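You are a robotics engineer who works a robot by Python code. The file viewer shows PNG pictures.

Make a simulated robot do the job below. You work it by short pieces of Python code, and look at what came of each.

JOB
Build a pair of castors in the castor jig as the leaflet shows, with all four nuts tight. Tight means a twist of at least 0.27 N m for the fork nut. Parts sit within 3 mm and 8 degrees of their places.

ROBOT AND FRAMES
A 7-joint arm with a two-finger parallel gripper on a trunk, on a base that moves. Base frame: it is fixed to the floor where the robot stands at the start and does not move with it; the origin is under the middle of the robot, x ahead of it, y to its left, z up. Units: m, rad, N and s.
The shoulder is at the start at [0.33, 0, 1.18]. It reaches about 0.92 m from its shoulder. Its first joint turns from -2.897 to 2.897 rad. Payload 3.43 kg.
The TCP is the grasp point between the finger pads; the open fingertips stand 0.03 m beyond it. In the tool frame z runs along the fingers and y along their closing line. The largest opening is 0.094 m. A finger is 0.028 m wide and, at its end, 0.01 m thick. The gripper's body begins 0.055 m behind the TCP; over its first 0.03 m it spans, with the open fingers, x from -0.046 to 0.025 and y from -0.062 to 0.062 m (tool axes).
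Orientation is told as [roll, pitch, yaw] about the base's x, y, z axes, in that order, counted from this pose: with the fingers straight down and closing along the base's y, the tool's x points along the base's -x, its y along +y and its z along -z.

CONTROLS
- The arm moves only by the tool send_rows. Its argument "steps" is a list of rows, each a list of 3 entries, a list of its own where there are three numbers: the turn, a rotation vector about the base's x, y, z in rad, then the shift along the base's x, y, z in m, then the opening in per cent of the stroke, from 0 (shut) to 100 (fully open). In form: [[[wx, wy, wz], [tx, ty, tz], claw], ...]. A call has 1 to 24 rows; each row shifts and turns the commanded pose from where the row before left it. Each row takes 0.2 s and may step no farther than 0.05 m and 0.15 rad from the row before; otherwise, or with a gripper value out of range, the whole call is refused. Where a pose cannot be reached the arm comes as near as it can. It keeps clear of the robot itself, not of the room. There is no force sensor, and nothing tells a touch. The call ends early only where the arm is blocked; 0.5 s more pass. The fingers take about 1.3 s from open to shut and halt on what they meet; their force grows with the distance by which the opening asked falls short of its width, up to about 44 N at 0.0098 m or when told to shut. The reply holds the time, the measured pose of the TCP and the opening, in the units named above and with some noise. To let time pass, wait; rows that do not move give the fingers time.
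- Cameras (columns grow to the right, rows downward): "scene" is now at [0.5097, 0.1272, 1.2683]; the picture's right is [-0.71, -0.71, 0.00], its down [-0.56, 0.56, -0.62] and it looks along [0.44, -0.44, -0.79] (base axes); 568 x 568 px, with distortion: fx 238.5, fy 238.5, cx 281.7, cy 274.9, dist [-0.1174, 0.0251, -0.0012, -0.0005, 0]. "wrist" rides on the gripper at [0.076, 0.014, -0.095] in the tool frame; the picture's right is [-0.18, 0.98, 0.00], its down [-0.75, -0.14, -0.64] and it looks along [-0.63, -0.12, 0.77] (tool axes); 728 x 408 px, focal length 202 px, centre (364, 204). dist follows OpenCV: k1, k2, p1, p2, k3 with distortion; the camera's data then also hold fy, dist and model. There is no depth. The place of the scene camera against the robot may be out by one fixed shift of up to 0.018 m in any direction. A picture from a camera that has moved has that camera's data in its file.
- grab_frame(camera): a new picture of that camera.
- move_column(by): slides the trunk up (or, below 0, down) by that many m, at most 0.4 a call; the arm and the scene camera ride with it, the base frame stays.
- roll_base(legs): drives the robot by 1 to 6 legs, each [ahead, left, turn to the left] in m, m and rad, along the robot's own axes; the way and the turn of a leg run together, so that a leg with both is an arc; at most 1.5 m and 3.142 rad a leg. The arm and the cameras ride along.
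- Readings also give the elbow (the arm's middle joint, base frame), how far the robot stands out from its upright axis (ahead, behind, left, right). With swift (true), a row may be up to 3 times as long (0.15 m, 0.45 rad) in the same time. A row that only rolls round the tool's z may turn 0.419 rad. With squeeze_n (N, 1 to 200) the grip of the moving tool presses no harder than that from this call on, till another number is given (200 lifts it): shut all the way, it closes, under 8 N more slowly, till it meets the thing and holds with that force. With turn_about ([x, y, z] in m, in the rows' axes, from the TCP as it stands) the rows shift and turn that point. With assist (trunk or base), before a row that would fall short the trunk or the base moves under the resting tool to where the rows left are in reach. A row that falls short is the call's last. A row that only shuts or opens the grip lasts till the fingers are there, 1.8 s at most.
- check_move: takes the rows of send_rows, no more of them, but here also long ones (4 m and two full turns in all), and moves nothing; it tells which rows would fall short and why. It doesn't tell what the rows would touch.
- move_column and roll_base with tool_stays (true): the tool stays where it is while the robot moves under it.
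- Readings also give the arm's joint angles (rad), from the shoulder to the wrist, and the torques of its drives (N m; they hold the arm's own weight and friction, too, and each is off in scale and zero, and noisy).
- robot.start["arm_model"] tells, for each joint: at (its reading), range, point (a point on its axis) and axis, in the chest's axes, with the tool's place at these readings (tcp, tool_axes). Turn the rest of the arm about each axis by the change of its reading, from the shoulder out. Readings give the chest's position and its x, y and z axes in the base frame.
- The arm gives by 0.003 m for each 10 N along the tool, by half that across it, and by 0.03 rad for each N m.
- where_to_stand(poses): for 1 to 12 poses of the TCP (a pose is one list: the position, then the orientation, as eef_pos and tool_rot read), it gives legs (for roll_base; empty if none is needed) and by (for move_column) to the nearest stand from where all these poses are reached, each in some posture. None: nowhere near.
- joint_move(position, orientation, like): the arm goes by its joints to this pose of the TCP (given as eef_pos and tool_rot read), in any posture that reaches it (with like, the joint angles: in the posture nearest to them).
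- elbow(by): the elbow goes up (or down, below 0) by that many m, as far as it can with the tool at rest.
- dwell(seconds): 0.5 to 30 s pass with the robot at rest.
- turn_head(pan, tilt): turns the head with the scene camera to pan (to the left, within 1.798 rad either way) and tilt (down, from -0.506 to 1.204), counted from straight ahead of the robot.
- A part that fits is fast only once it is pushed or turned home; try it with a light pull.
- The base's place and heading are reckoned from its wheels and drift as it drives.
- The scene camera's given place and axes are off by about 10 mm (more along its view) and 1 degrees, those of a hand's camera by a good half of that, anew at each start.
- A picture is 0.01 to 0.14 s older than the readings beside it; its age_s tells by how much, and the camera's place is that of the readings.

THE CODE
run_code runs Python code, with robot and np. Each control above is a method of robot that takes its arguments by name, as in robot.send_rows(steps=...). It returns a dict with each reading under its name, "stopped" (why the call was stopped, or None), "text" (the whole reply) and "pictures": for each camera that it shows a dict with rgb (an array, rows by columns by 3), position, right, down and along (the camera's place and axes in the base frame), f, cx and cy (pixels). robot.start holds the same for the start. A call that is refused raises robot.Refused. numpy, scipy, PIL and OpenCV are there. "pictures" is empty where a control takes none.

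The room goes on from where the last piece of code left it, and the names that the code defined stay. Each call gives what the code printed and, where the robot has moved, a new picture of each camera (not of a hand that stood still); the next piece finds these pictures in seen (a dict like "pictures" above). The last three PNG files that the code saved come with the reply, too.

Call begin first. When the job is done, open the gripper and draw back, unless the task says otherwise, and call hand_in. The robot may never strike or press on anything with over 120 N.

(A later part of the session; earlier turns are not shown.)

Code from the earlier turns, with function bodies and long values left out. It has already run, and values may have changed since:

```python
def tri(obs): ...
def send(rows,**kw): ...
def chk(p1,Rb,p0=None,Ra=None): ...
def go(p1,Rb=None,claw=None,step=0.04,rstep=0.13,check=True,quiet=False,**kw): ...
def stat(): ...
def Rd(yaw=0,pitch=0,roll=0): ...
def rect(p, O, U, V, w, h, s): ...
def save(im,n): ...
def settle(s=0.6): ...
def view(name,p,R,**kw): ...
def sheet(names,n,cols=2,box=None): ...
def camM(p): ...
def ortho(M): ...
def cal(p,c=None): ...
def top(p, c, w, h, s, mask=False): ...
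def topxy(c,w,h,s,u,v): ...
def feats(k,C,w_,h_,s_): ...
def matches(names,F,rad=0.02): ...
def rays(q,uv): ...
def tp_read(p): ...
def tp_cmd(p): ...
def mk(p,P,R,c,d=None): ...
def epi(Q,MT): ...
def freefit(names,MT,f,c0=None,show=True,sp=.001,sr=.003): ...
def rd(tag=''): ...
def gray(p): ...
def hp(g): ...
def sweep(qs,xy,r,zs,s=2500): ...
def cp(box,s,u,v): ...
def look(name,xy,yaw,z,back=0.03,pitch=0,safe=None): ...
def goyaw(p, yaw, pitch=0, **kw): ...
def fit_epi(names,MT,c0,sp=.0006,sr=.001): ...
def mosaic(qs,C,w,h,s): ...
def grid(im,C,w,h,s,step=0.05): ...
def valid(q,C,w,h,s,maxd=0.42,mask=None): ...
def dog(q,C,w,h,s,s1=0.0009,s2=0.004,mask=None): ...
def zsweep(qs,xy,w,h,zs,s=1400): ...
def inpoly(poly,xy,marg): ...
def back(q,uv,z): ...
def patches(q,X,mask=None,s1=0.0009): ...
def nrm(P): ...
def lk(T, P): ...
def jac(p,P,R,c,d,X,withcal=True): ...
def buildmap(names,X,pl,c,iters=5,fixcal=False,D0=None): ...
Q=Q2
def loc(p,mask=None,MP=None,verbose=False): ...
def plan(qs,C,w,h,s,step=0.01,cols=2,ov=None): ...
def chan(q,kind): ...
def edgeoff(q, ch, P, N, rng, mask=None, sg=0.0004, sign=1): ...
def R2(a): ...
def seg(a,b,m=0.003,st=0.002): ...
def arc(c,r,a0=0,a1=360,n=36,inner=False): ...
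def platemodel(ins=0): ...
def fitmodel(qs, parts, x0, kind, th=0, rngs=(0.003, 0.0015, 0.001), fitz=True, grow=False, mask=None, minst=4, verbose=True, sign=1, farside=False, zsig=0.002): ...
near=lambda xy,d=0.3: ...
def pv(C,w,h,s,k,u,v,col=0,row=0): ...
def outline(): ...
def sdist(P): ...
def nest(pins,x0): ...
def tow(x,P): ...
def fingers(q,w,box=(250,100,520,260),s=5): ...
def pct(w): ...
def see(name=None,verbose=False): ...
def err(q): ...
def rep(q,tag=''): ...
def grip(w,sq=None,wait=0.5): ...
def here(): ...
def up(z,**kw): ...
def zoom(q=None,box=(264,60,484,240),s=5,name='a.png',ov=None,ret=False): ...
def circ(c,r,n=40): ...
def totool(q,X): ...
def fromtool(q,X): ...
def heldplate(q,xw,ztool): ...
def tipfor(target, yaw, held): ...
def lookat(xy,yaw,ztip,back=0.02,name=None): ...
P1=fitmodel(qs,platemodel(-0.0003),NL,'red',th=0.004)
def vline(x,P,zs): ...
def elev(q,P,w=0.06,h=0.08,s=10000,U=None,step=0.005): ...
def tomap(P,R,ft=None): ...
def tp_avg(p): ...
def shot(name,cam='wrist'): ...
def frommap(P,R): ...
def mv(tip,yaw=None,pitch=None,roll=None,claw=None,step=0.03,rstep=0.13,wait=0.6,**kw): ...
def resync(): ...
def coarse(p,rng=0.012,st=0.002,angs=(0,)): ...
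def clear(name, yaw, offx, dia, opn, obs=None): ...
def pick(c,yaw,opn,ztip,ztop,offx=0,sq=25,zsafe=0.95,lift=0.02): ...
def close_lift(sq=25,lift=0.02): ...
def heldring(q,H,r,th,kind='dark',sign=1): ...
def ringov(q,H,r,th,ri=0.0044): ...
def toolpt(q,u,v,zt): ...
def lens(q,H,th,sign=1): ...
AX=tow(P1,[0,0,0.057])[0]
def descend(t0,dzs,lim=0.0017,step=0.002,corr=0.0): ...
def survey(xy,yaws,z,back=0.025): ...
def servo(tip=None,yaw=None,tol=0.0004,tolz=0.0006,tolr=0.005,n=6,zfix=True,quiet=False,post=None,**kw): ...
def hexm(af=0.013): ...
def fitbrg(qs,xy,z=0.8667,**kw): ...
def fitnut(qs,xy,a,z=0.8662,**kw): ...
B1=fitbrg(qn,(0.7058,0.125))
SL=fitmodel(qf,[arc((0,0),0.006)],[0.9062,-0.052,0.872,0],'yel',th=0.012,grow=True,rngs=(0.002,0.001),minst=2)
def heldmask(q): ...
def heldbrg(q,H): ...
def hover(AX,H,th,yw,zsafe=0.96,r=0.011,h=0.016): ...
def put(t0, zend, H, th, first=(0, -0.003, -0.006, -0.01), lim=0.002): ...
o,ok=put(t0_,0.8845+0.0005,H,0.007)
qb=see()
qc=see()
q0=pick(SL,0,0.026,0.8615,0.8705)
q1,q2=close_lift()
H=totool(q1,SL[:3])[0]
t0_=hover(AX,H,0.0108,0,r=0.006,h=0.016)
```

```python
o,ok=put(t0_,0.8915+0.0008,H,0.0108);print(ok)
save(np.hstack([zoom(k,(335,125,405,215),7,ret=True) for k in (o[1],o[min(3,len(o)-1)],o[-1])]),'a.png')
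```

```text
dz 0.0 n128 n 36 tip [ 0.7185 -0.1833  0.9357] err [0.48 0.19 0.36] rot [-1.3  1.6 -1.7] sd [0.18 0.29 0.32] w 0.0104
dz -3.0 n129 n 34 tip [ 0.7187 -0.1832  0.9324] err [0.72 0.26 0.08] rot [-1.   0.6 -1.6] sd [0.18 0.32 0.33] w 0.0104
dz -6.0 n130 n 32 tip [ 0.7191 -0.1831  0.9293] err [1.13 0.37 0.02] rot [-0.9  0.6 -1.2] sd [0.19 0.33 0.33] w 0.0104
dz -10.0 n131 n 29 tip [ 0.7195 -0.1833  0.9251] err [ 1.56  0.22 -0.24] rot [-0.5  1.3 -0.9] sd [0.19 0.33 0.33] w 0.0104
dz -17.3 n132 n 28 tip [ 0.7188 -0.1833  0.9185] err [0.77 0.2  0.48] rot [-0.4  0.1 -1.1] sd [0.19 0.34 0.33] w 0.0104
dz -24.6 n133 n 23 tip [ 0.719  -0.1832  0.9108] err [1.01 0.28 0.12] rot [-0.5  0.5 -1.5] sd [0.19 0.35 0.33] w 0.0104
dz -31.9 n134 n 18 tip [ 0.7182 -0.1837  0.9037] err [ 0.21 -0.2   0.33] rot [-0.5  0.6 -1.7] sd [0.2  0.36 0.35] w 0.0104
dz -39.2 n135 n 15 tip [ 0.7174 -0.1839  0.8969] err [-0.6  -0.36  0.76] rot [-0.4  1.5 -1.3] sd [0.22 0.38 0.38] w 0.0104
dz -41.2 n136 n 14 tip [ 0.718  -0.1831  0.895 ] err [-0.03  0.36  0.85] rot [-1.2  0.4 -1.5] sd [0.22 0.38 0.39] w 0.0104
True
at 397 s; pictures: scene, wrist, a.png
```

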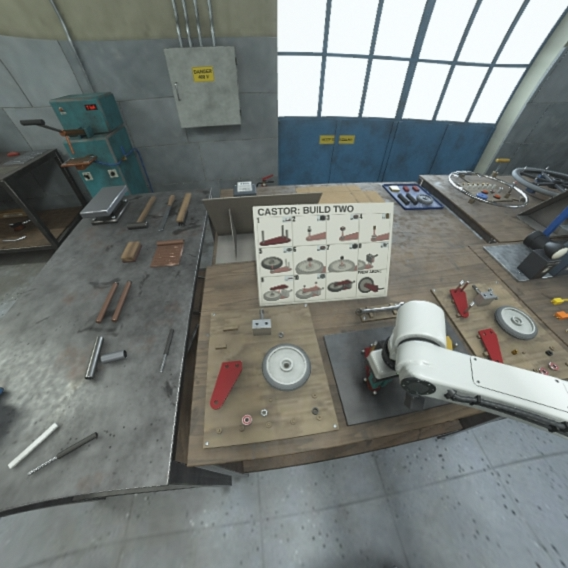

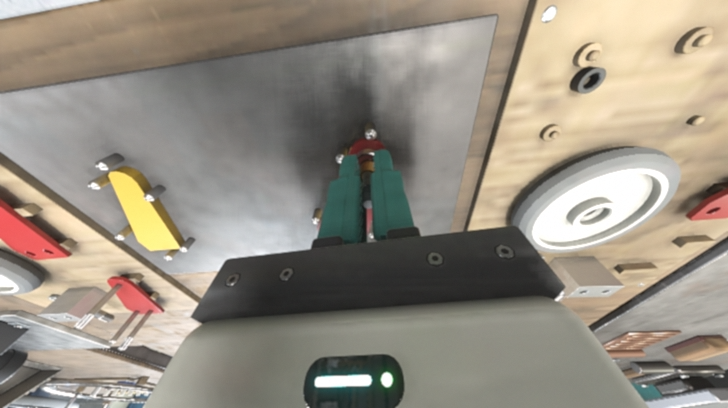

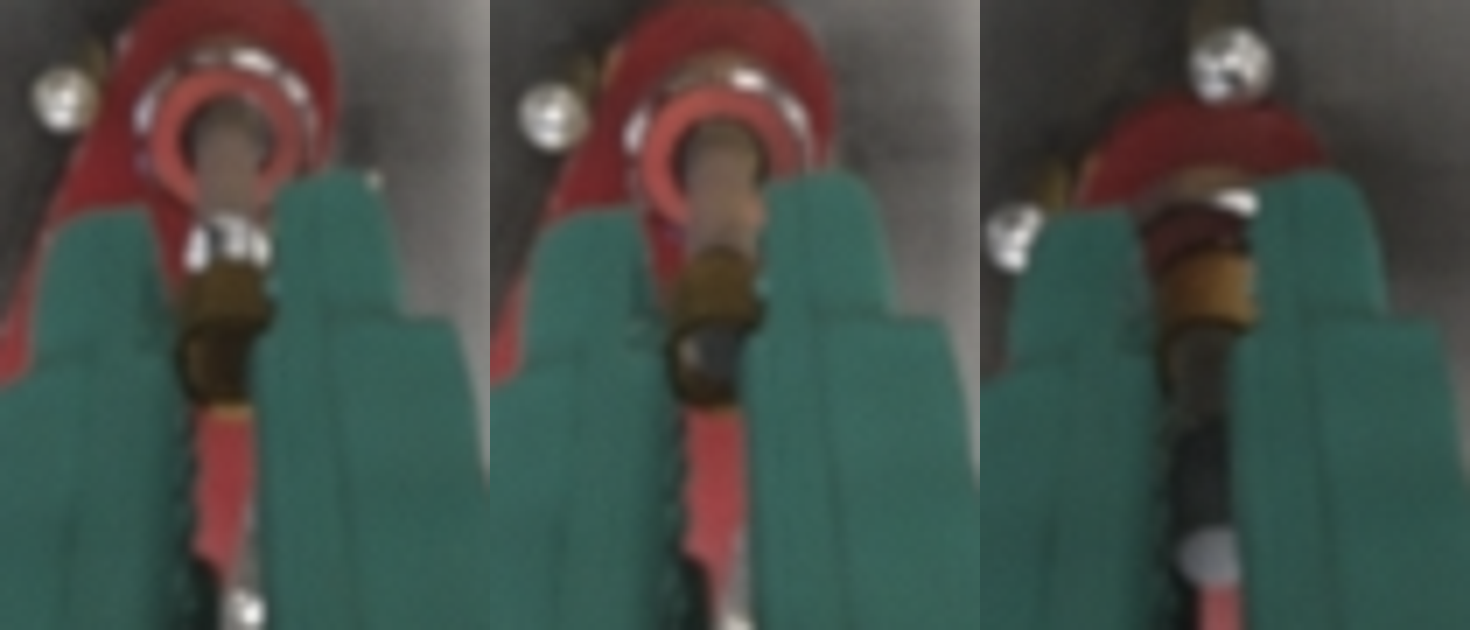

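```python
grip(0.028);up(0.955,step=0.015);grip(0.094)
qs=survey((0.735,-0.19),(-40,50,140),0.945,back=0.02)
P1n=fitmodel(qs,platemodel(-0.0003),P1,'red',th=0.004)
P1n=fitmodel(qs,platemodel(-0.0003),P1,'red',th=0.004,fitz=False);print(P1)
Bj=fitbrg(qs,AX[:2],0.8915)
mv([0.81,0.01,0.95],140,wait=0)
qw=survey((0.81,0.011),(140,50,-40),0.915,back=0.02)
save(plan(qw,[0.81,0.011,0.883],0.14,0.14,4500,step=0.02,cols=3),'a.png')
k=qw[0];save(np.hstack([elev(k,[*AX[:2],0.90],0.05,0.08,8000) for k in (qw[0],qw[2],qs[1]) ]),'b.png')
```

```text
grip 0.0283
grip 0.0942
 n137 n 50 tip [ 0.75   -0.2029  0.9442] err [-0.37 -0.03 -0.8 ] rot [ 2.6 -1.2  4. ] sd [0.22 0.17 0.26] w 0.0942
 n138 n 24 tip [ 0.7476 -0.1737  0.9452] err [-0.31  0.97  0.19] rot [-3.  -1.9 -1.2] sd [0.2  0.2  0.23] w 0.0942
 n139 n 41 tip [ 0.7194 -0.1758  0.9441] err [-0.28  1.34 -0.85] rot [-0.5 -4.4 -0.5] sd [0.19 0.21 0.25] w 0.0942
fit [ 0.717  -0.1832  0.8777] ang -2.87 grow -0.00 n 339 med 0.18 parts [-0.0, -0.18, 0.01, -0.28, -0.1]
fit [ 0.7172 -0.1833  0.8765] ang -2.70 grow 0.00 n 344 med 0.21 parts [0.08, -0.03, 0.12, -0.14, 0.01]
[ 0.7181 -0.1839  0.8765 -0.0572 -0.    ]
fit [ 0.7172 -0.1835  0.8914] ang -0.00 grow -0.53 n 157 med 0.15 parts [0.07, -0.05]
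 n140 n 64 tip [0.7947 0.024  0.9157] err [0.02 0.11 0.73] rot [-0.9 -4.5 -1.2] sd [0.11 0.12 0.09] w 0.0942
 n141 n 90 tip [0.8222 0.0266 0.9147] err [-0.7   0.26 -0.33] rot [ 0.4 -0.5 -2.9] sd [0.1  0.12 0.09] w 0.0942
 n142 n 75 tip [ 0.8248 -0.0024  0.9146] err [-0.55 -0.52 -0.36] rot [-1.7  4.1  2.6] sd [0.09 0.12 0.08] w 0.0942
at 424 s; pictures: scene, wrist, a.png, b.png
```

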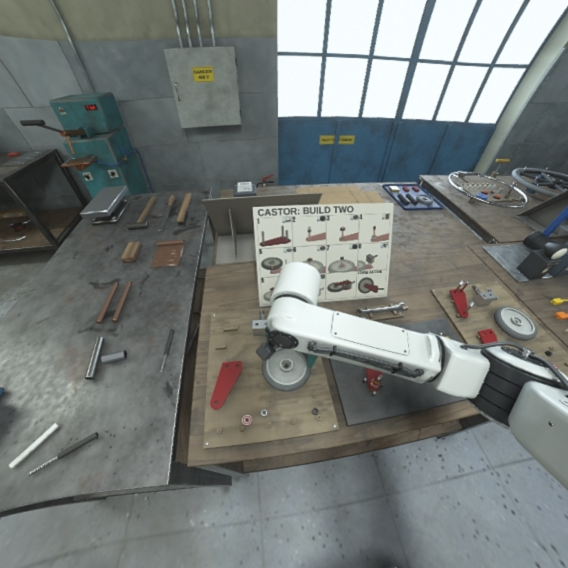

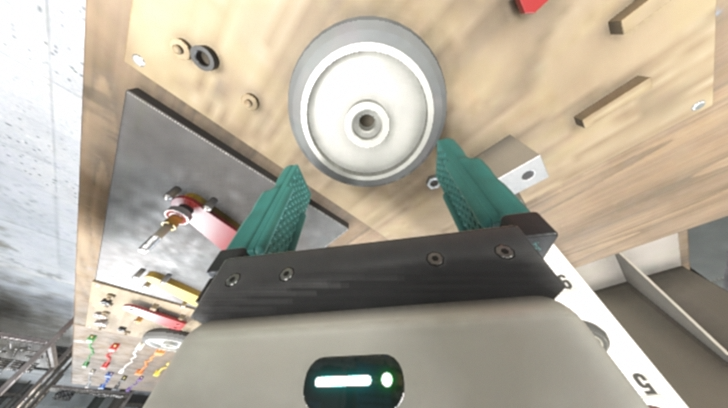

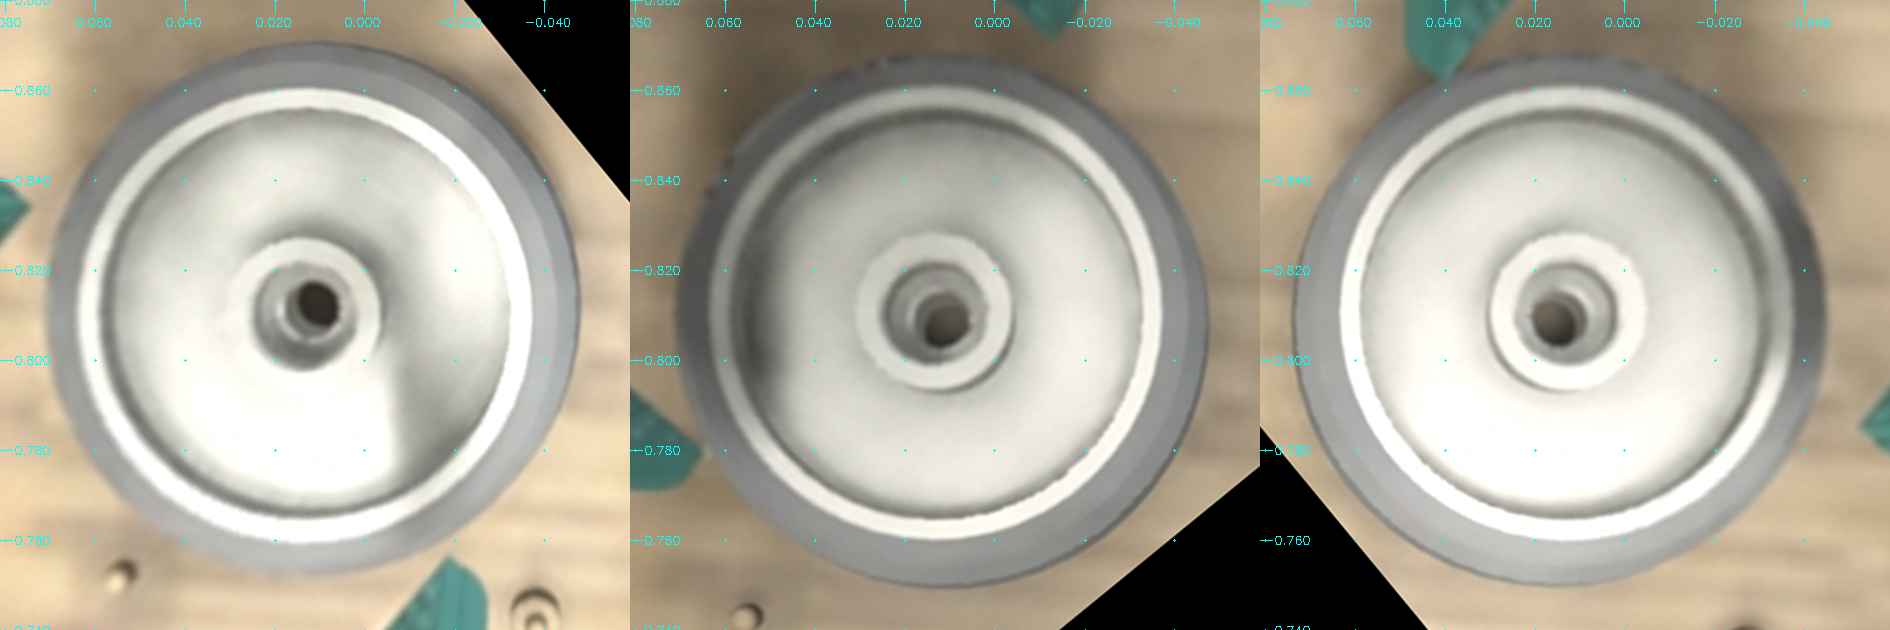

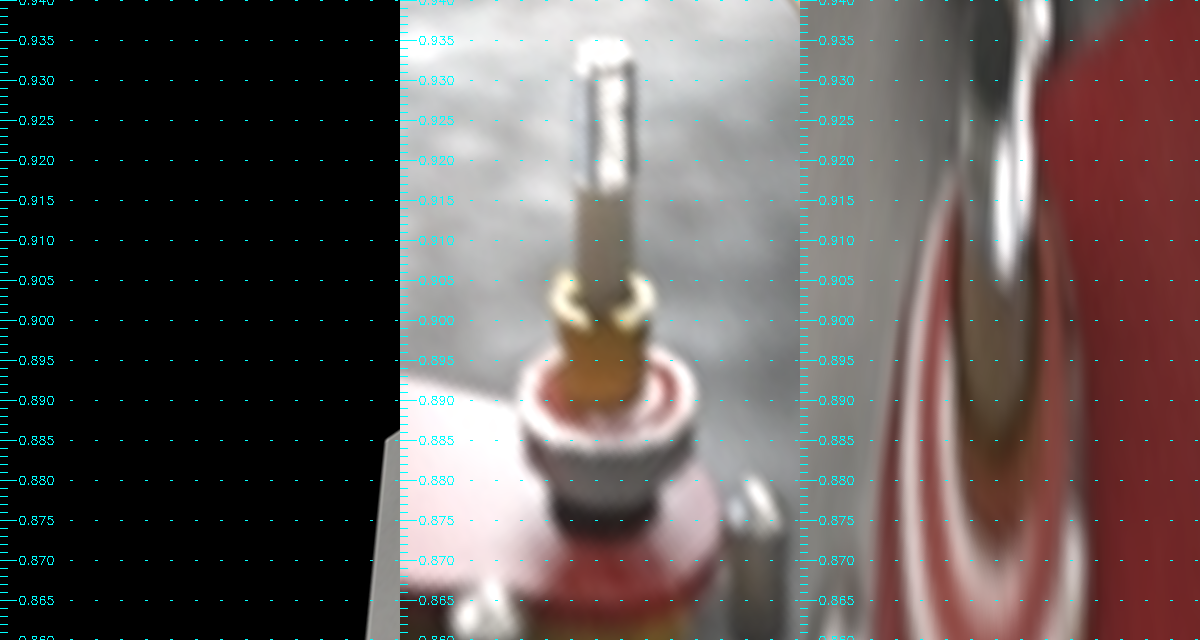

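```python
P1=np.array([0.7172,-0.1834,0.8767,np.radians(-2.8)]);AX=tow(P1,[0,0,0.0568])[0]
def fitrim(qs,xy,z,**kw): return fitmodel(qs,[arc((0,0),0.0503,n=90)],[*xy,z,0],'lum',grow=True,rngs=(0.002,0.001),**kw)
qq=qw+[Q[k] for k in ('s1','n36','n37','c9','c0')]
WR=fitrim(qq,(0.8107,0.013),0.882)
WH=fitmodel(qq,[arc((0,0),0.0115,inner=True)],[0.8107,0.013,0.885,0],'lum',grow=True,rngs=(0.002,0.001),minst=2)
WO=fitmodel(qq,[arc((0,0),0.0173)],[0.8107,0.013,0.885,0],'lum',grow=True,rngs=(0.002,0.001),minst=3)
save(np.hstack([elev(Q[k],[*WR[:2],0.88],0.06,0.05,10000) for k in ('n18','n47','n106')]),'a.png')
for k in ('n18','n47','n106'):
    d=Q[k]['position']-np.r_[WR[:2],0.88];print(d[2]/np.hypot(*d[:2]))
```

```text
fit [0.8103 0.0131 0.8837] ang -0.00 grow -0.15 n 655 med 0.09 parts [-0.0]
fit [0.8103 0.0133 0.884 ] ang 0.00 grow -0.06 n 288 med 0.18 parts [0.0]
fit [0.8103 0.0132 0.8852] ang -0.00 grow -0.31 n 199 med 0.10 parts [-0.0]
0.5897172958829777
0.7962589009697432
0.5330618904436247
at 424 s; pictures: a.png
```

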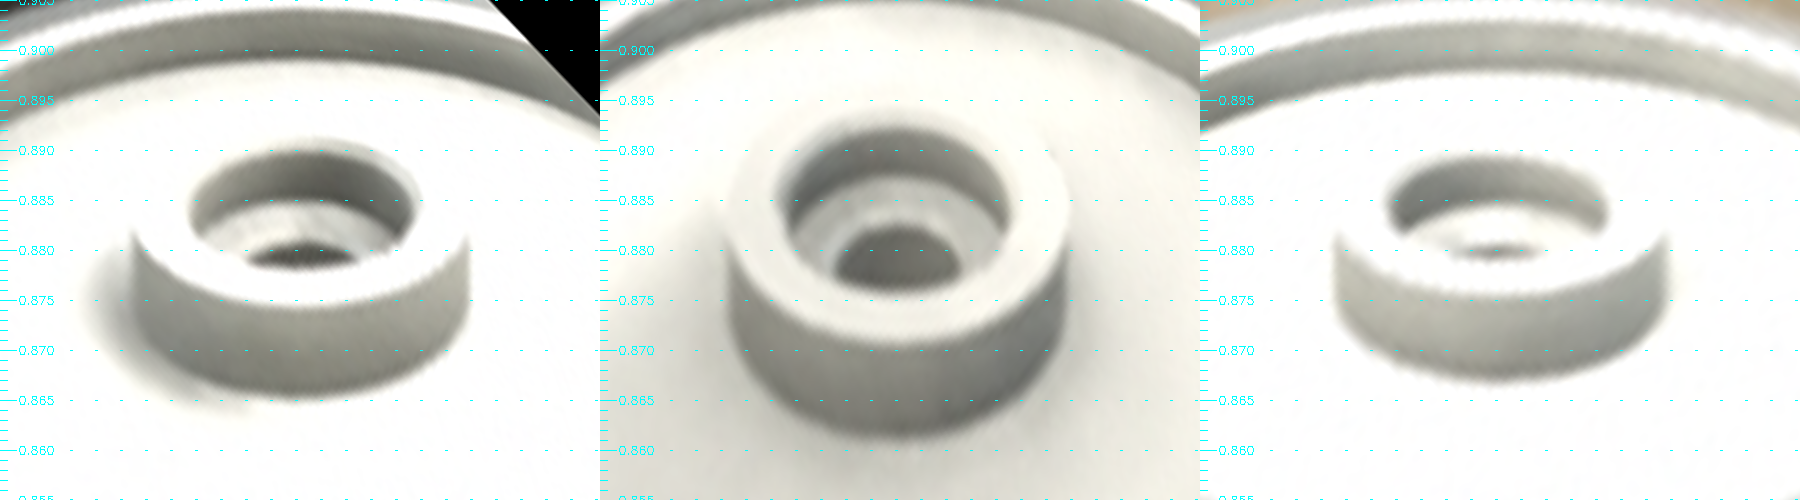

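```python
WC=np.array([0.8103,0.0132,0.8853])
q0=pick(WC,0,0.047,0.8785,0.8855)
q1,q2=close_lift(sq=38,lift=0.025)
H=totool(q1,WC)[0];print(H)
def heldwheel(q,H):
    x=fitmodel([heldmask(q)],[arc((0,0),0.0502,n=120)],np.r_[fromtool(q,H+[0,0,0.0016])[0],0],'lum',fitz=False,rngs=(0.002,0.001));return totool(q,x[:3])[0]-[0,0,0.0016]
print(heldwheel(q1,H));H=heldwheel(q2,H);print(H)
save(np.hstack([zoom(k,(270,70,470,250),4.5,ov=[fromtool(k,circ(H,0.0115)),fromtool(k,circ(H,0.017)),fromtool(k,circ(H+[0,0,0.0016],0.0502))],ret=True) for k in (q1,q2)]),'a.png')
```

```text
servo2 n145 n 48 tip [0.8097 0.0138 0.906 ] err [-0.59  0.65  0.54] rot [-2.2 -0.4  2.3] sd [0.09 0.16 0.17] w 0.0473
servo1 n147 n 40 tip [0.8104 0.0131 0.8898] err [ 0.13 -0.09  0.34] rot [-2.5 -1.5  2.4] sd [0.1  0.16 0.17] w 0.0473
servo0 n148 n 32 tip [0.8105 0.0134 0.8786] err [0.2  0.22 0.14] rot [-2.5 -0.9  3.2] sd [0.1  0.17 0.17] w 0.0473
grip 0.0331
shut n149 n 36 tip [0.8106 0.0135 0.8788] err [0.3  0.35 0.33] rot [-2.7 -2.6  3.2] sd [0.1  0.17 0.17] w 0.0331
lifted n150 n 44 tip [0.8103 0.0128 0.9036] err [-0.03 -0.35  0.09] rot [-1.6 -0.5  3.2] sd [0.1  0.17 0.17] w 0.0331
[ 0.0003 -0.0004  0.0235]
fit [0.8101 0.0132 0.8837] ang 0.00 grow -0.00 n 86 med 0.09 parts [-0.09]
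[ 0.0005 -0.0003  0.0235]
fit [0.8097 0.0125 0.9085] ang 0.00 grow -0.00 n 86 med 0.08 parts [-0.07]
[ 0.0006 -0.0004  0.0235]
at 439 s; pictures: scene, wrist, a.png
```

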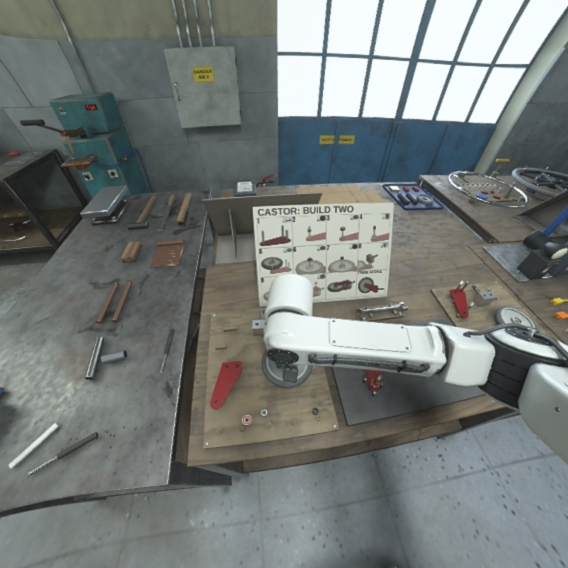

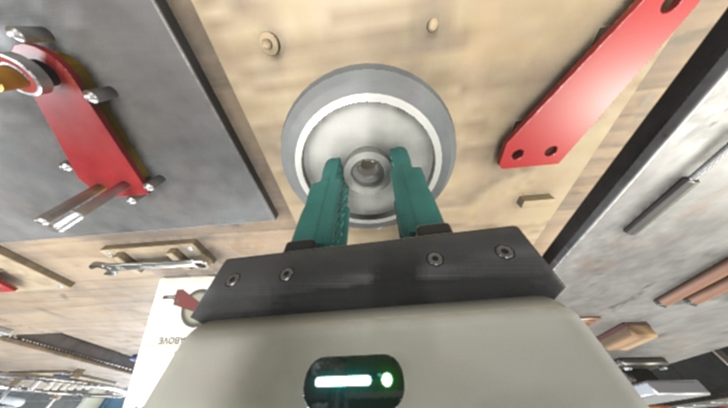

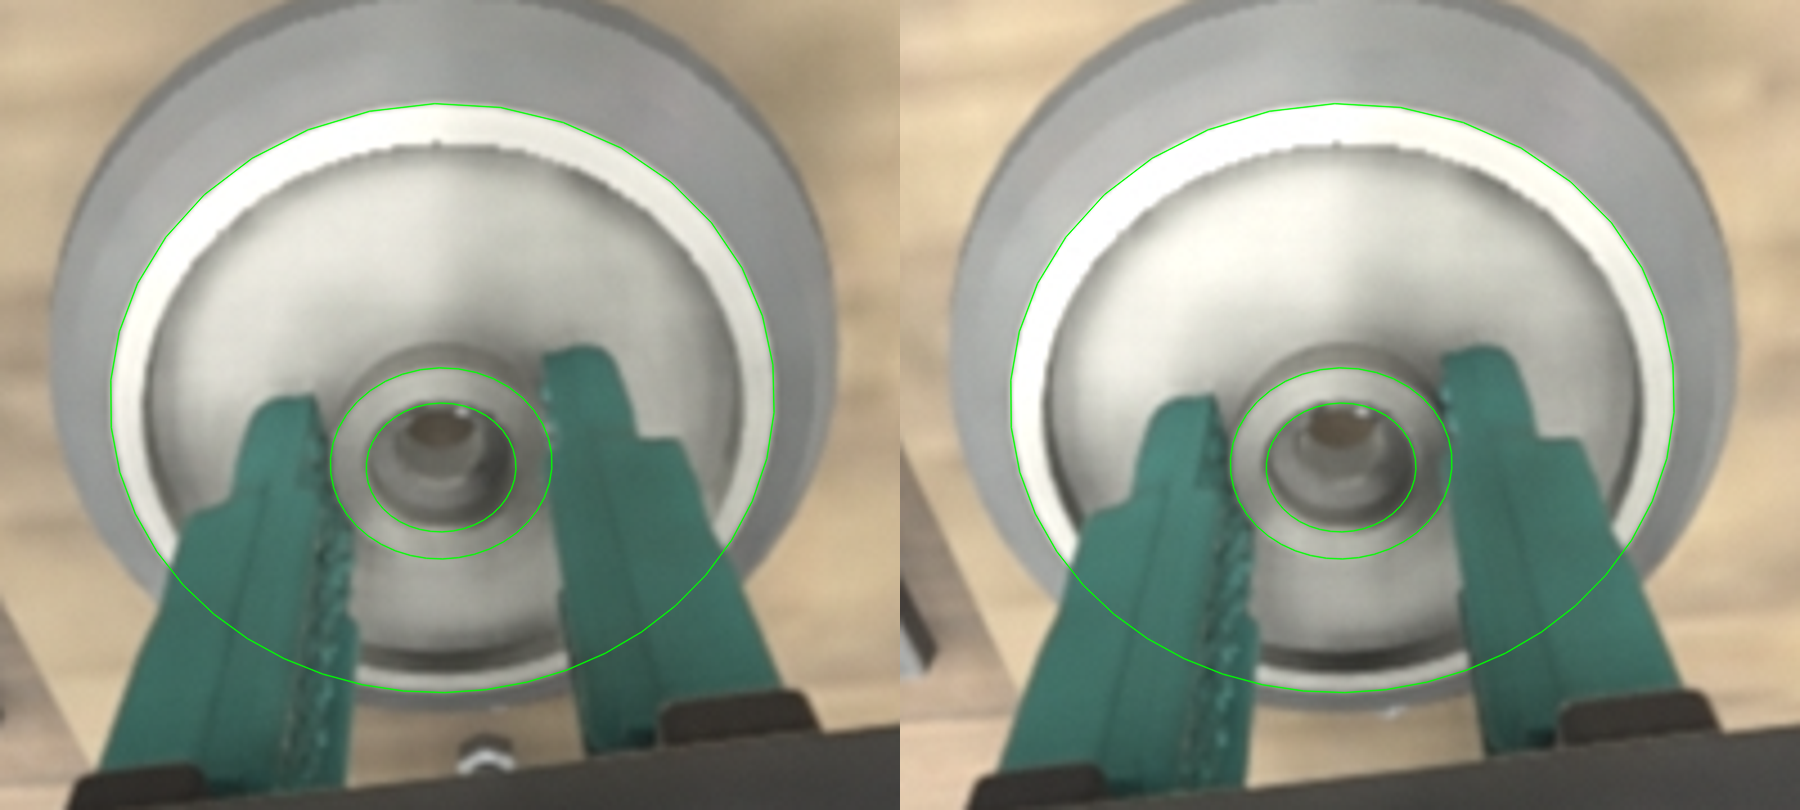

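```python
H[:2]=[0.0005,-0.0003];WT=0.0256
up(0.98,wait=0)
t0_=tipfor(AX+[0,0,WT],0,H);print(t0_)
mv(np.r_[t0_[:2],0.98],0,step=0.02)
q=servo(t0_+[0,0,0.004],0,step=0.01,tolr=0.004)
q=servo(t0_+[0,0,-0.003],0,step=0.003,tolr=0.004)
o=descend(t0_,[-0.006,-0.009,-0.013,-0.02,-0.028],corr=0.5,step=0.003)
save(np.hstack([zoom(k,(330,135,410,215),7,ov=[circ(AX,0.003)],ret=True) for k in (o[min(2,len(o)-1)],o[-2],o[-1])]),'a.png')
```

```text
[ 0.7177 -0.1831  0.9526]
servo5 n156 n 43 tip [ 0.7178 -0.1831  0.9565] err [ 0.09 -0.05 -0.1 ] rot [-1.1  1.1  2.6] sd [0.18 0.29 0.32] w 0.0331
servo5 n162 n 45 tip [ 0.7175 -0.1832  0.9491] err [-0.15 -0.1  -0.52] rot [-0.2  0.7 -4.8] sd [0.17 0.28 0.31] w 0.0331
dz -6.0 n163 n 45 tip [ 0.7175 -0.1827  0.9457] err [-0.15  0.45 -0.97] rot [-0.3  0.7 -5.1] sd [0.17 0.28 0.3 ] w 0.0331
dz -9.0 n164 n 45 tip [ 0.7179 -0.1829  0.9434] err [ 0.19  0.19 -0.18] rot [-0.4  1.9 -5.4] sd [0.17 0.27 0.3 ] w 0.0331
dz -13.0 n165 n 44 tip [ 0.7176 -0.1827  0.94  ] err [-0.08  0.38  0.36] rot [-1.1  1.2 -5.3] sd [0.17 0.28 0.3 ] w 0.0331
dz -20.0 n166 n 43 tip [ 0.7168 -0.184   0.9324] err [-0.91 -0.91 -0.22] rot [-1.2  1.1 -5.4] sd [0.17 0.27 0.29] w 0.0331
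dz -28.0 n167 n 38 tip [ 0.7179 -0.1833  0.9236] err [ 0.15 -0.21 -1.04] rot [ 0.1  1.1 -4.9] sd [0.17 0.29 0.29] w 0.0331
at 463 s; pictures: scene, wrist, a.png
```

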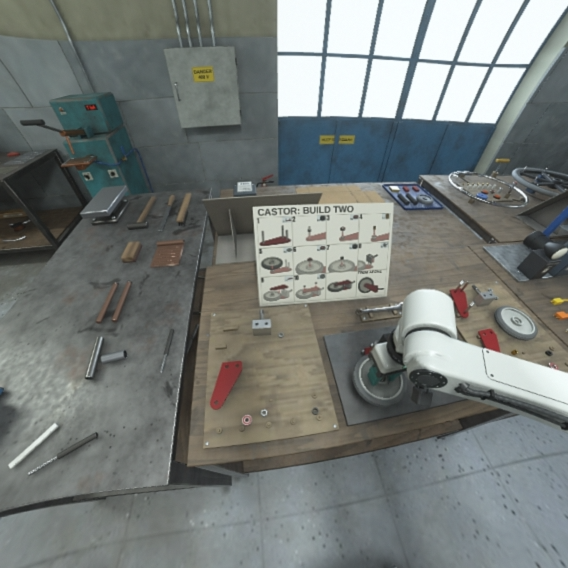

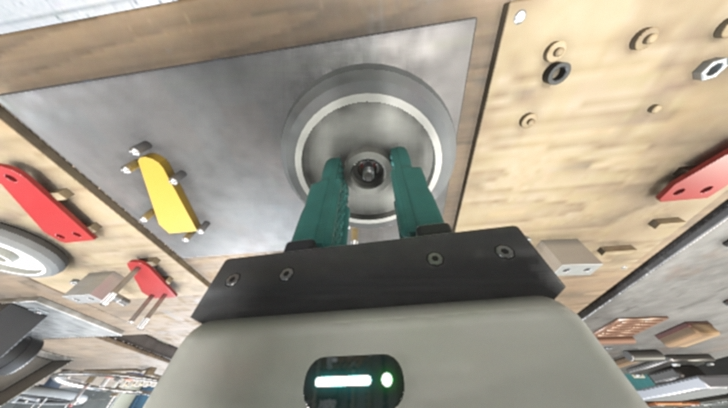

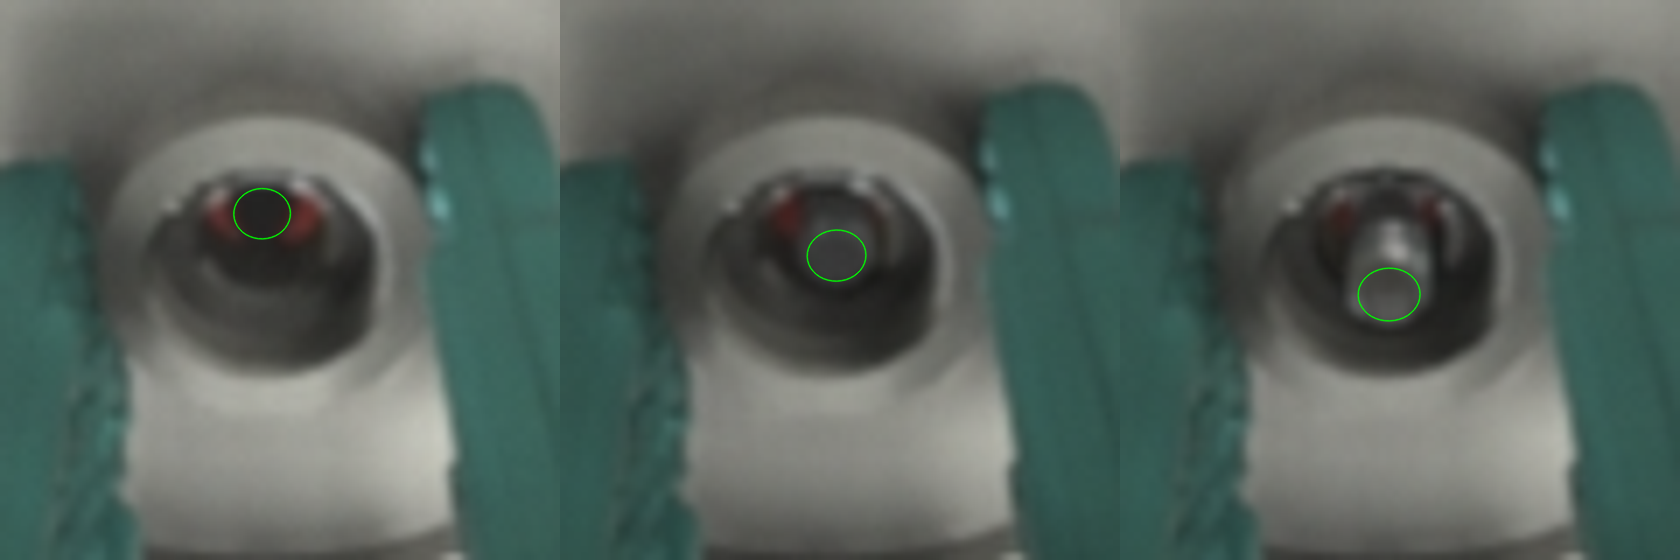

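```python
q=servo(t0_+[0,0,-0.035],0,step=0.003,tolr=0.008)
o=descend(t0_,[-0.037,-0.039,-0.041,-0.043,-0.045,-0.047,-0.049,-0.051],corr=0.3,step=0.002,lim=0.002)
print(heldwheel(o[-1],H))
save(np.hstack([zoom(k,(330,135,410,215),7,ov=[circ(AX,0.003)],ret=True) for k in (o[0],o[-2],o[-1])]),'a.png')
```

```text
servo5 n173 n 38 tip [ 0.7171 -0.1827  0.9174] err [-0.59  0.37 -0.25] rot [-0.   1.1 -4.2] sd [0.17 0.28 0.28] w 0.0331
dz -37.0 n174 n 38 tip [ 0.7171 -0.1837  0.9159] err [-0.61 -0.59  0.26] rot [-0.1  0.8 -5.3] sd [0.17 0.28 0.28] w 0.0331
dz -39.0 n175 n 35 tip [ 0.717  -0.1832  0.9151] err [-0.73 -0.07  1.48] rot [-1.5  1.3 -5.3] sd [0.17 0.29 0.29] w 0.0332
dz -41.0 n176 n 35 tip [ 0.7172 -0.183   0.9115] err [-0.53  0.1  -0.08] rot [-0.2  1.6 -5.6] sd [0.16 0.27 0.27] w 0.0332
dz -43.0 n177 n 33 tip [ 0.7177 -0.1831  0.9092] err [-0.    0.04 -0.47] rot [-0.3  0.9 -4.8] sd [0.17 0.28 0.28] w 0.0332
dz -45.0 n178 n 30 tip [ 0.7178 -0.1833  0.9073] err [ 0.05 -0.16 -0.31] rot [-0.1  1.4 -5.2] sd [0.17 0.29 0.28] w 0.0332
dz -47.0 n179 n 27 tip [ 0.7172 -0.183   0.9055] err [-0.45  0.12 -0.14] rot [-0.7  0.2 -5.4] sd [0.18 0.31 0.29] w 0.0332
dz -49.0 n180 n 24 tip [ 0.7175 -0.1831  0.9037] err [-0.21 -0.01  0.1 ] rot [-0.7  1.1 -4.9] sd [0.18 0.31 0.29] w 0.0332
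dz -51.0 n181 n 25 tip [ 0.7177 -0.1832  0.9033] err [ 0.01 -0.1   1.65] rot [-0.8  1.4 -4.8] sd [0.18 0.31 0.29] w 0.0332
fit [ 0.7173 -0.1835  0.9082] ang 0.00 grow -0.00 n 88 med 0.11 parts [-0.1]
[ 0.0004 -0.0003  0.0235]
at 479 s; pictures: scene, wrist, a.png
```

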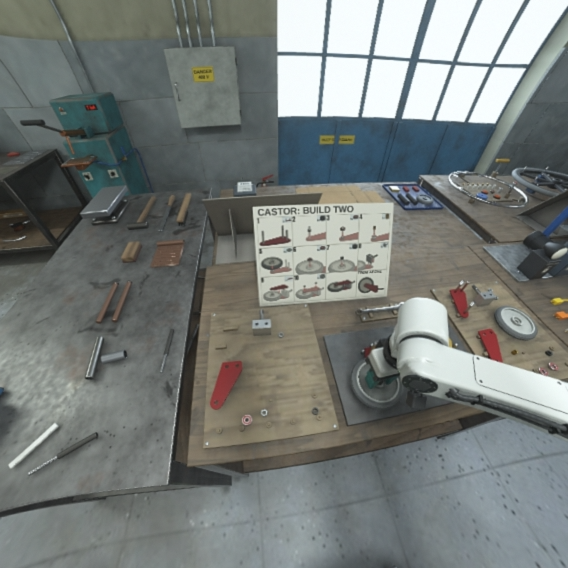

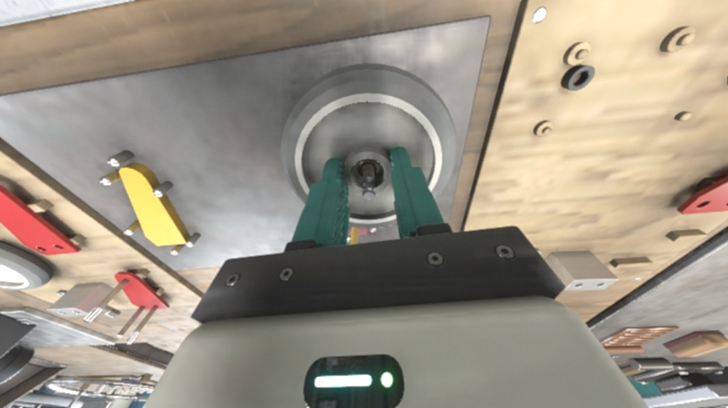

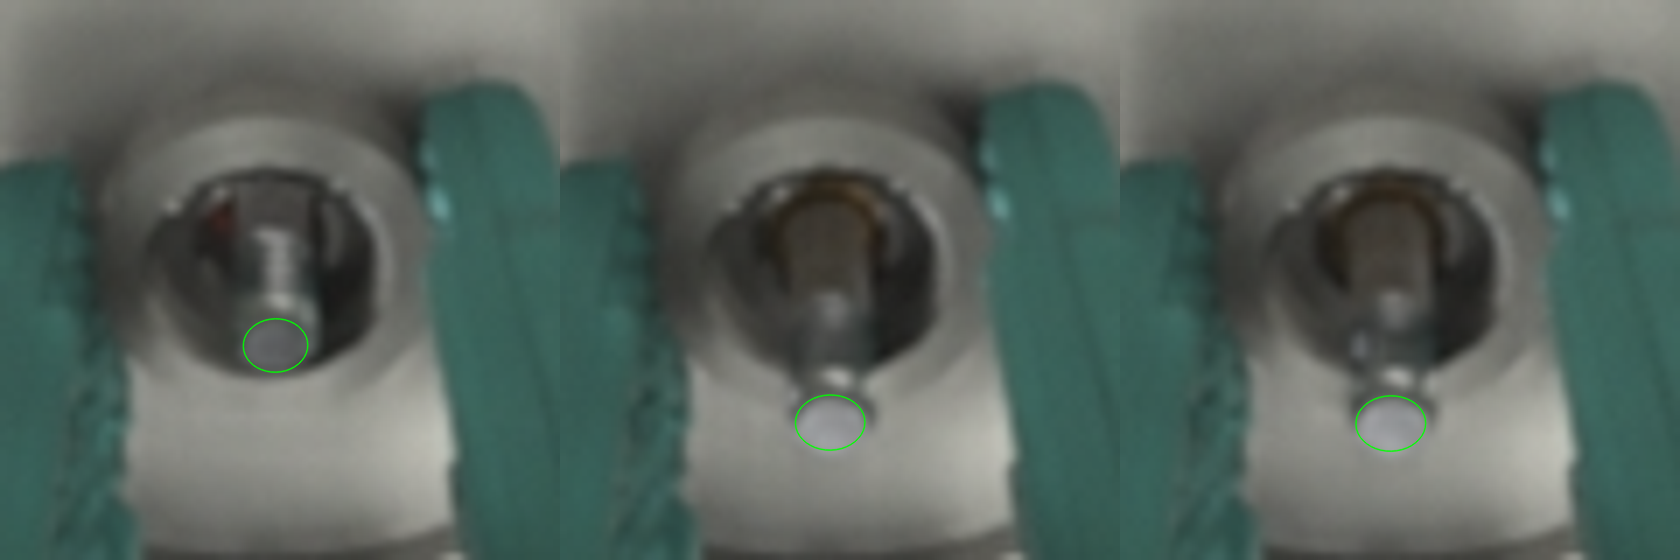

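```python
o=descend(t0_,[-0.0535],lim=0.01)
mv(t0_+[0,0,-0.0492]);grip(0.048);qb=see();rep(qb)
up(0.96,step=0.015);qc=see()
qs=survey(AX,(-30,60,140),0.945,back=0.02)
WJ=fitrim(qs,AX[:2],0.9083)
save(plan(qs,[*AX[:2],0.9083],0.13,0.13,4500,step=0.02,cols=3,ov=[circ(WJ[:3],0.0502)]),'a.png')
```

```text
dz -53.5 n182 n 25 tip [ 0.7178 -0.1832  0.9032] err [ 0.15 -0.06  4.06] rot [-0.8  1.3 -4.6] sd [0.18 0.31 0.29] w 0.0332
grip 0.0479
 n183 n 24 tip [ 0.7172 -0.1833  0.903 ] err [-0.53 -0.17 -0.45] rot [-0.3 -0.2 -5.7] sd [0.18 0.31 0.3 ] w 0.0479
 n185 n 36 tip [ 0.7352 -0.1932  0.9443] err [ 0.68  0.2  -0.71] rot [ 0.6 -1.9 -2.3] sd [0.21 0.19 0.28] w 0.0479
 n186 n 3 tip [ 0.7272 -0.167   0.9456] err [-0.03 -0.93  0.56] rot [-1.9 -3.6 -4.7] sd [0.44 0.38 0.46] w 0.0479
 n187 n 36 tip [ 0.702  -0.171   0.9443] err [ 0.17 -0.43 -0.66] rot [ 1.   2.9 -3. ] sd [0.21 0.23 0.29] w 0.0479
fit [ 0.7166 -0.1836  0.9078] ang -0.00 grow -0.10 n 242 med 0.11 parts [0.01]
at 494 s; pictures: scene, wrist, a.png
```

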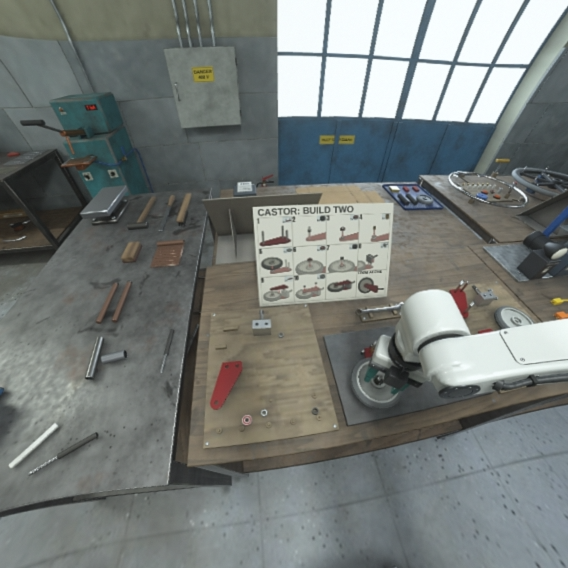

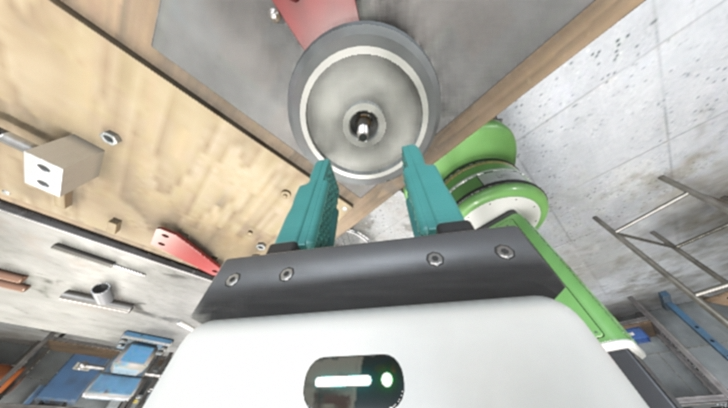

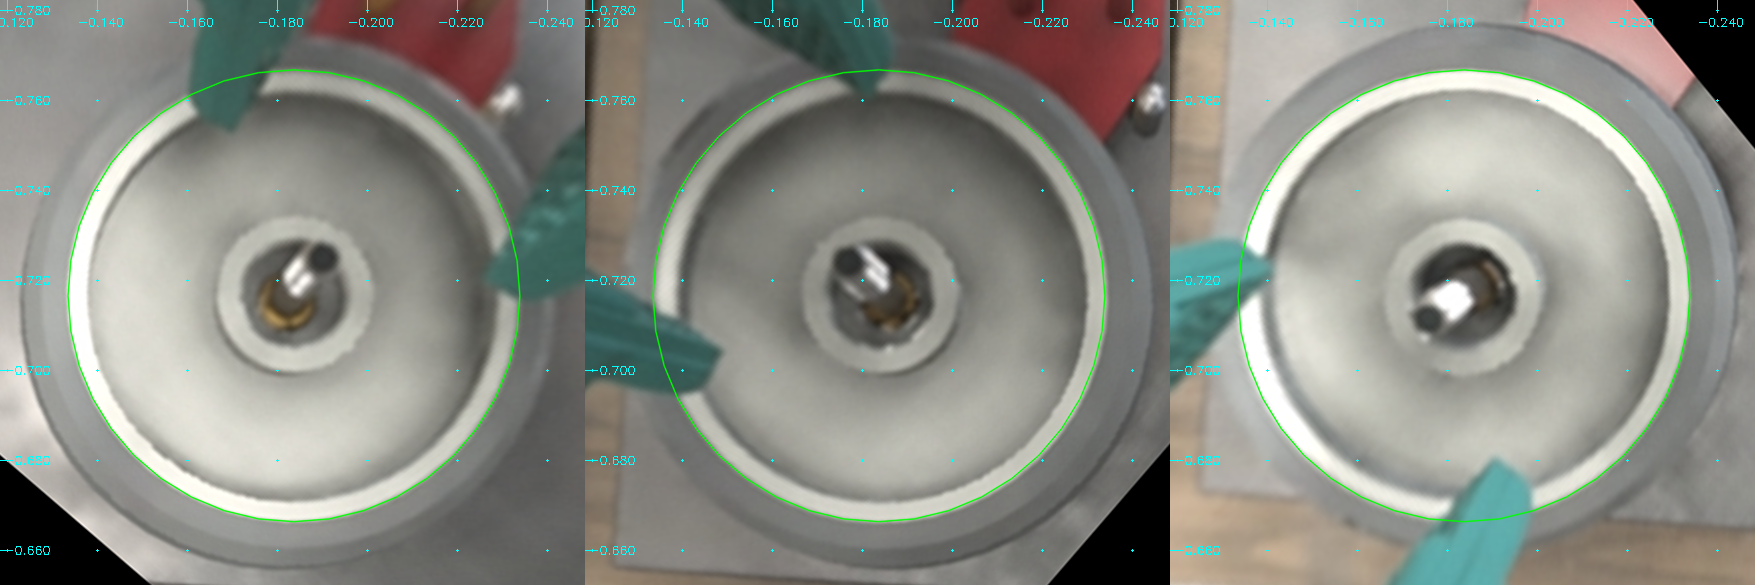

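```python
up(0.955,wait=0);mv([0.72,0.0,0.955],40,wait=0)
print(clear('brg1',-40,0.002,0.022,0.034))
q0=pick(B1,-40,0.034,0.8625,0.8665,offx=0.002)
q1,q2=close_lift()
H=totool(q1,B1[:3])[0];print(H)
H=heldbrg(q2,H);print(H)
save(np.hstack([zoom(k,(335,135,405,205),9,ov=ringov(k,H,0.011,0.007),ret=True) for k in (q0,q1,q2)]),'b.png')
```

```text
(0.0052, 'pegE')
servo2 n190 n 7 tip [0.7069 0.1248 0.8861] err [-0.39  0.99 -0.37] rot [-2.2 -1.9  4.5] sd [0.22 0.36 0.48] w 0.034
servo1 n192 n 6 tip [0.707  0.124  0.8708] err [-0.21  0.22  0.32] rot [-1.7 -1.9  4.9] sd [0.23 0.4  0.54] w 0.034
servo2 n195 n 6 tip [0.7071 0.1229 0.8626] err [-0.13 -0.86  0.09] rot [ 0.4  7.4 -4.4] sd [0.25 0.41 0.53] w 0.034
grip 0.0207
shut n196 n 5 tip [0.707  0.1237 0.8616] err [-0.2  -0.04 -0.93] rot [-3.2 -0.9 -5.7] sd [0.24 0.43 0.57] w 0.0207
lifted n197 n 6 tip [0.7079 0.1219 0.8825] err [ 0.65 -1.85 -0.01] rot [-3.4 -0.4 -5.3] sd [0.22 0.39 0.57] w 0.0207
[0.0019 0.0001 0.0252]
fit [0.7061 0.1234 0.8873] ang -0.00 grow 0.00 n 76 med 0.18 parts [0.25, 0.02]
[ 0.0023 -0.      0.0252]
at 515 s; pictures: scene, wrist, b.png
```

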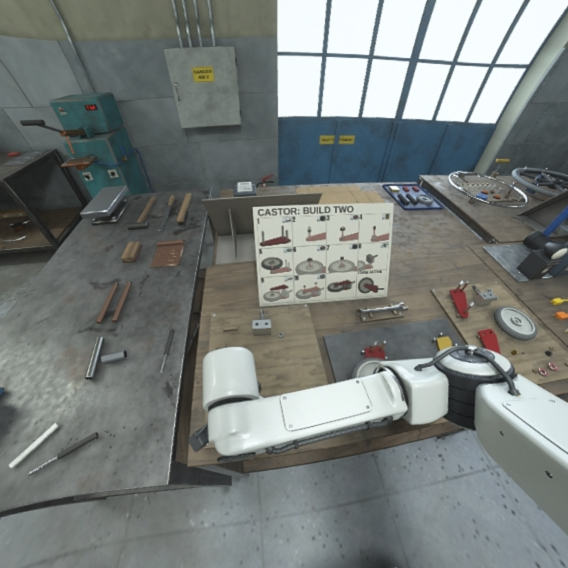

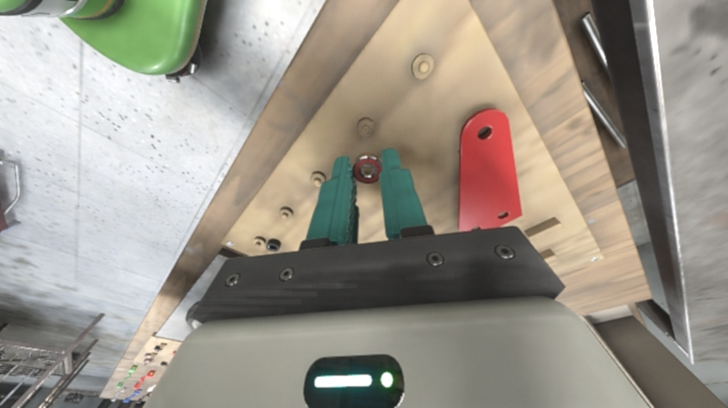

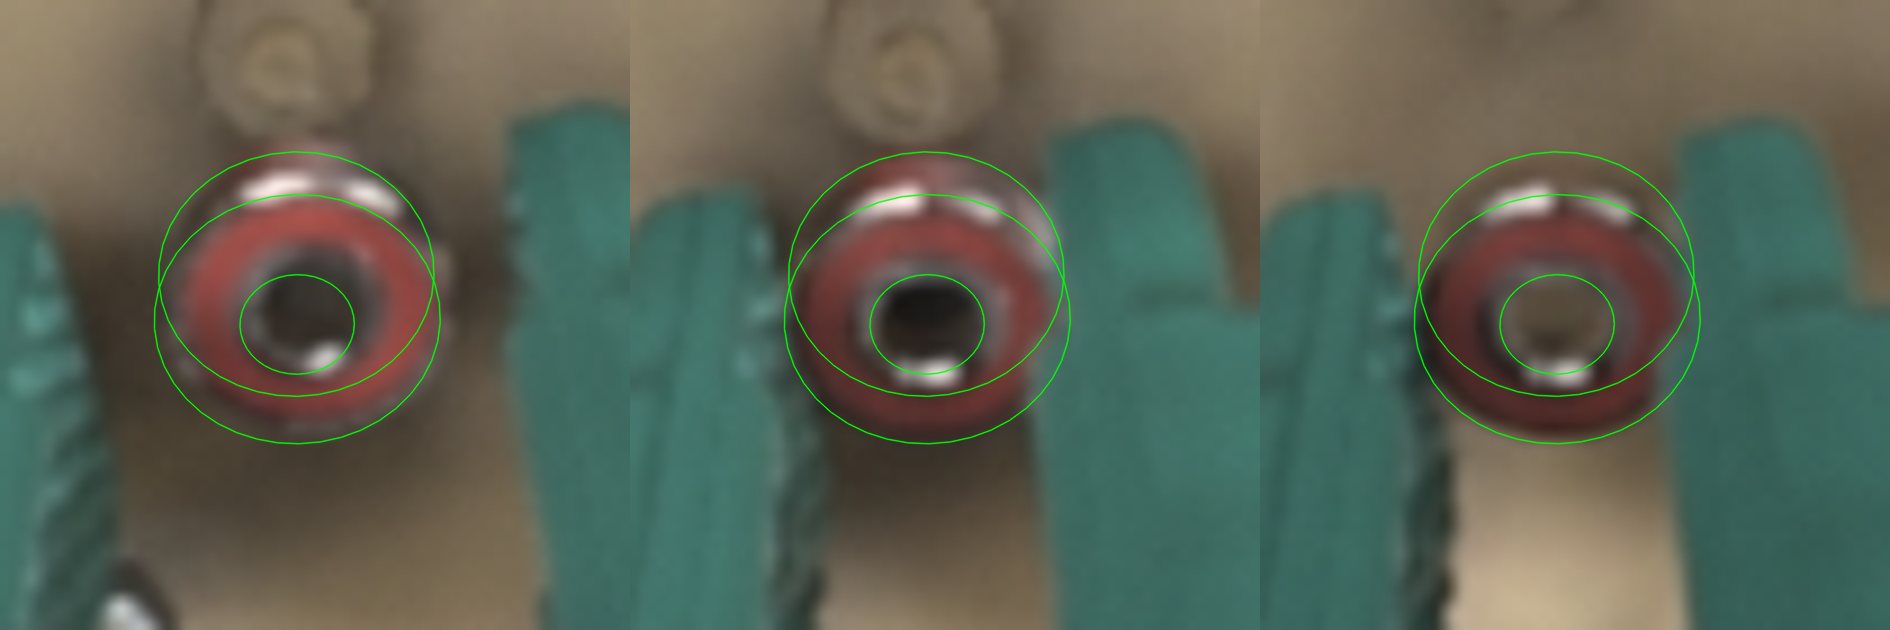

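```python
a_=([*AX[:2],0.9083],0.13,0.13,4500)
print(tri([pv(*a_,k,*p,i,0) for i,(k,p) in enumerate(zip(qs,[(321,259),(850,262),(1427,319)]))]),AX)
H[1]=-0.0002
up(0.96,wait=0);mv([0.73,-0.05,0.96],-20,wait=0)
AX[:2]=[0.7170,-0.1835]
t0_=hover(AX,H,0.007,0,h=0.02)
```

```text
(array([ 0.7175, -0.1836,  0.9321]), [0.0002, 0.0006, 0.0005]) [ 0.7172 -0.1834  0.9335]
servo2 n200 n 43 tip [ 0.7188 -0.1835  0.9559] err [-0.45 -0.21  0.19] rot [-2.  -4.1 -0.7] sd [0.18 0.29 0.32] w 0.0207
servo5 n206 n 43 tip [ 0.7199 -0.1832  0.939 ] err [0.61 0.07 0.28] rot [ 0.6  5.5 -0.6] sd [0.17 0.29 0.3 ] w 0.0207
at 531 s; pictures: scene, wrist, a.png
```

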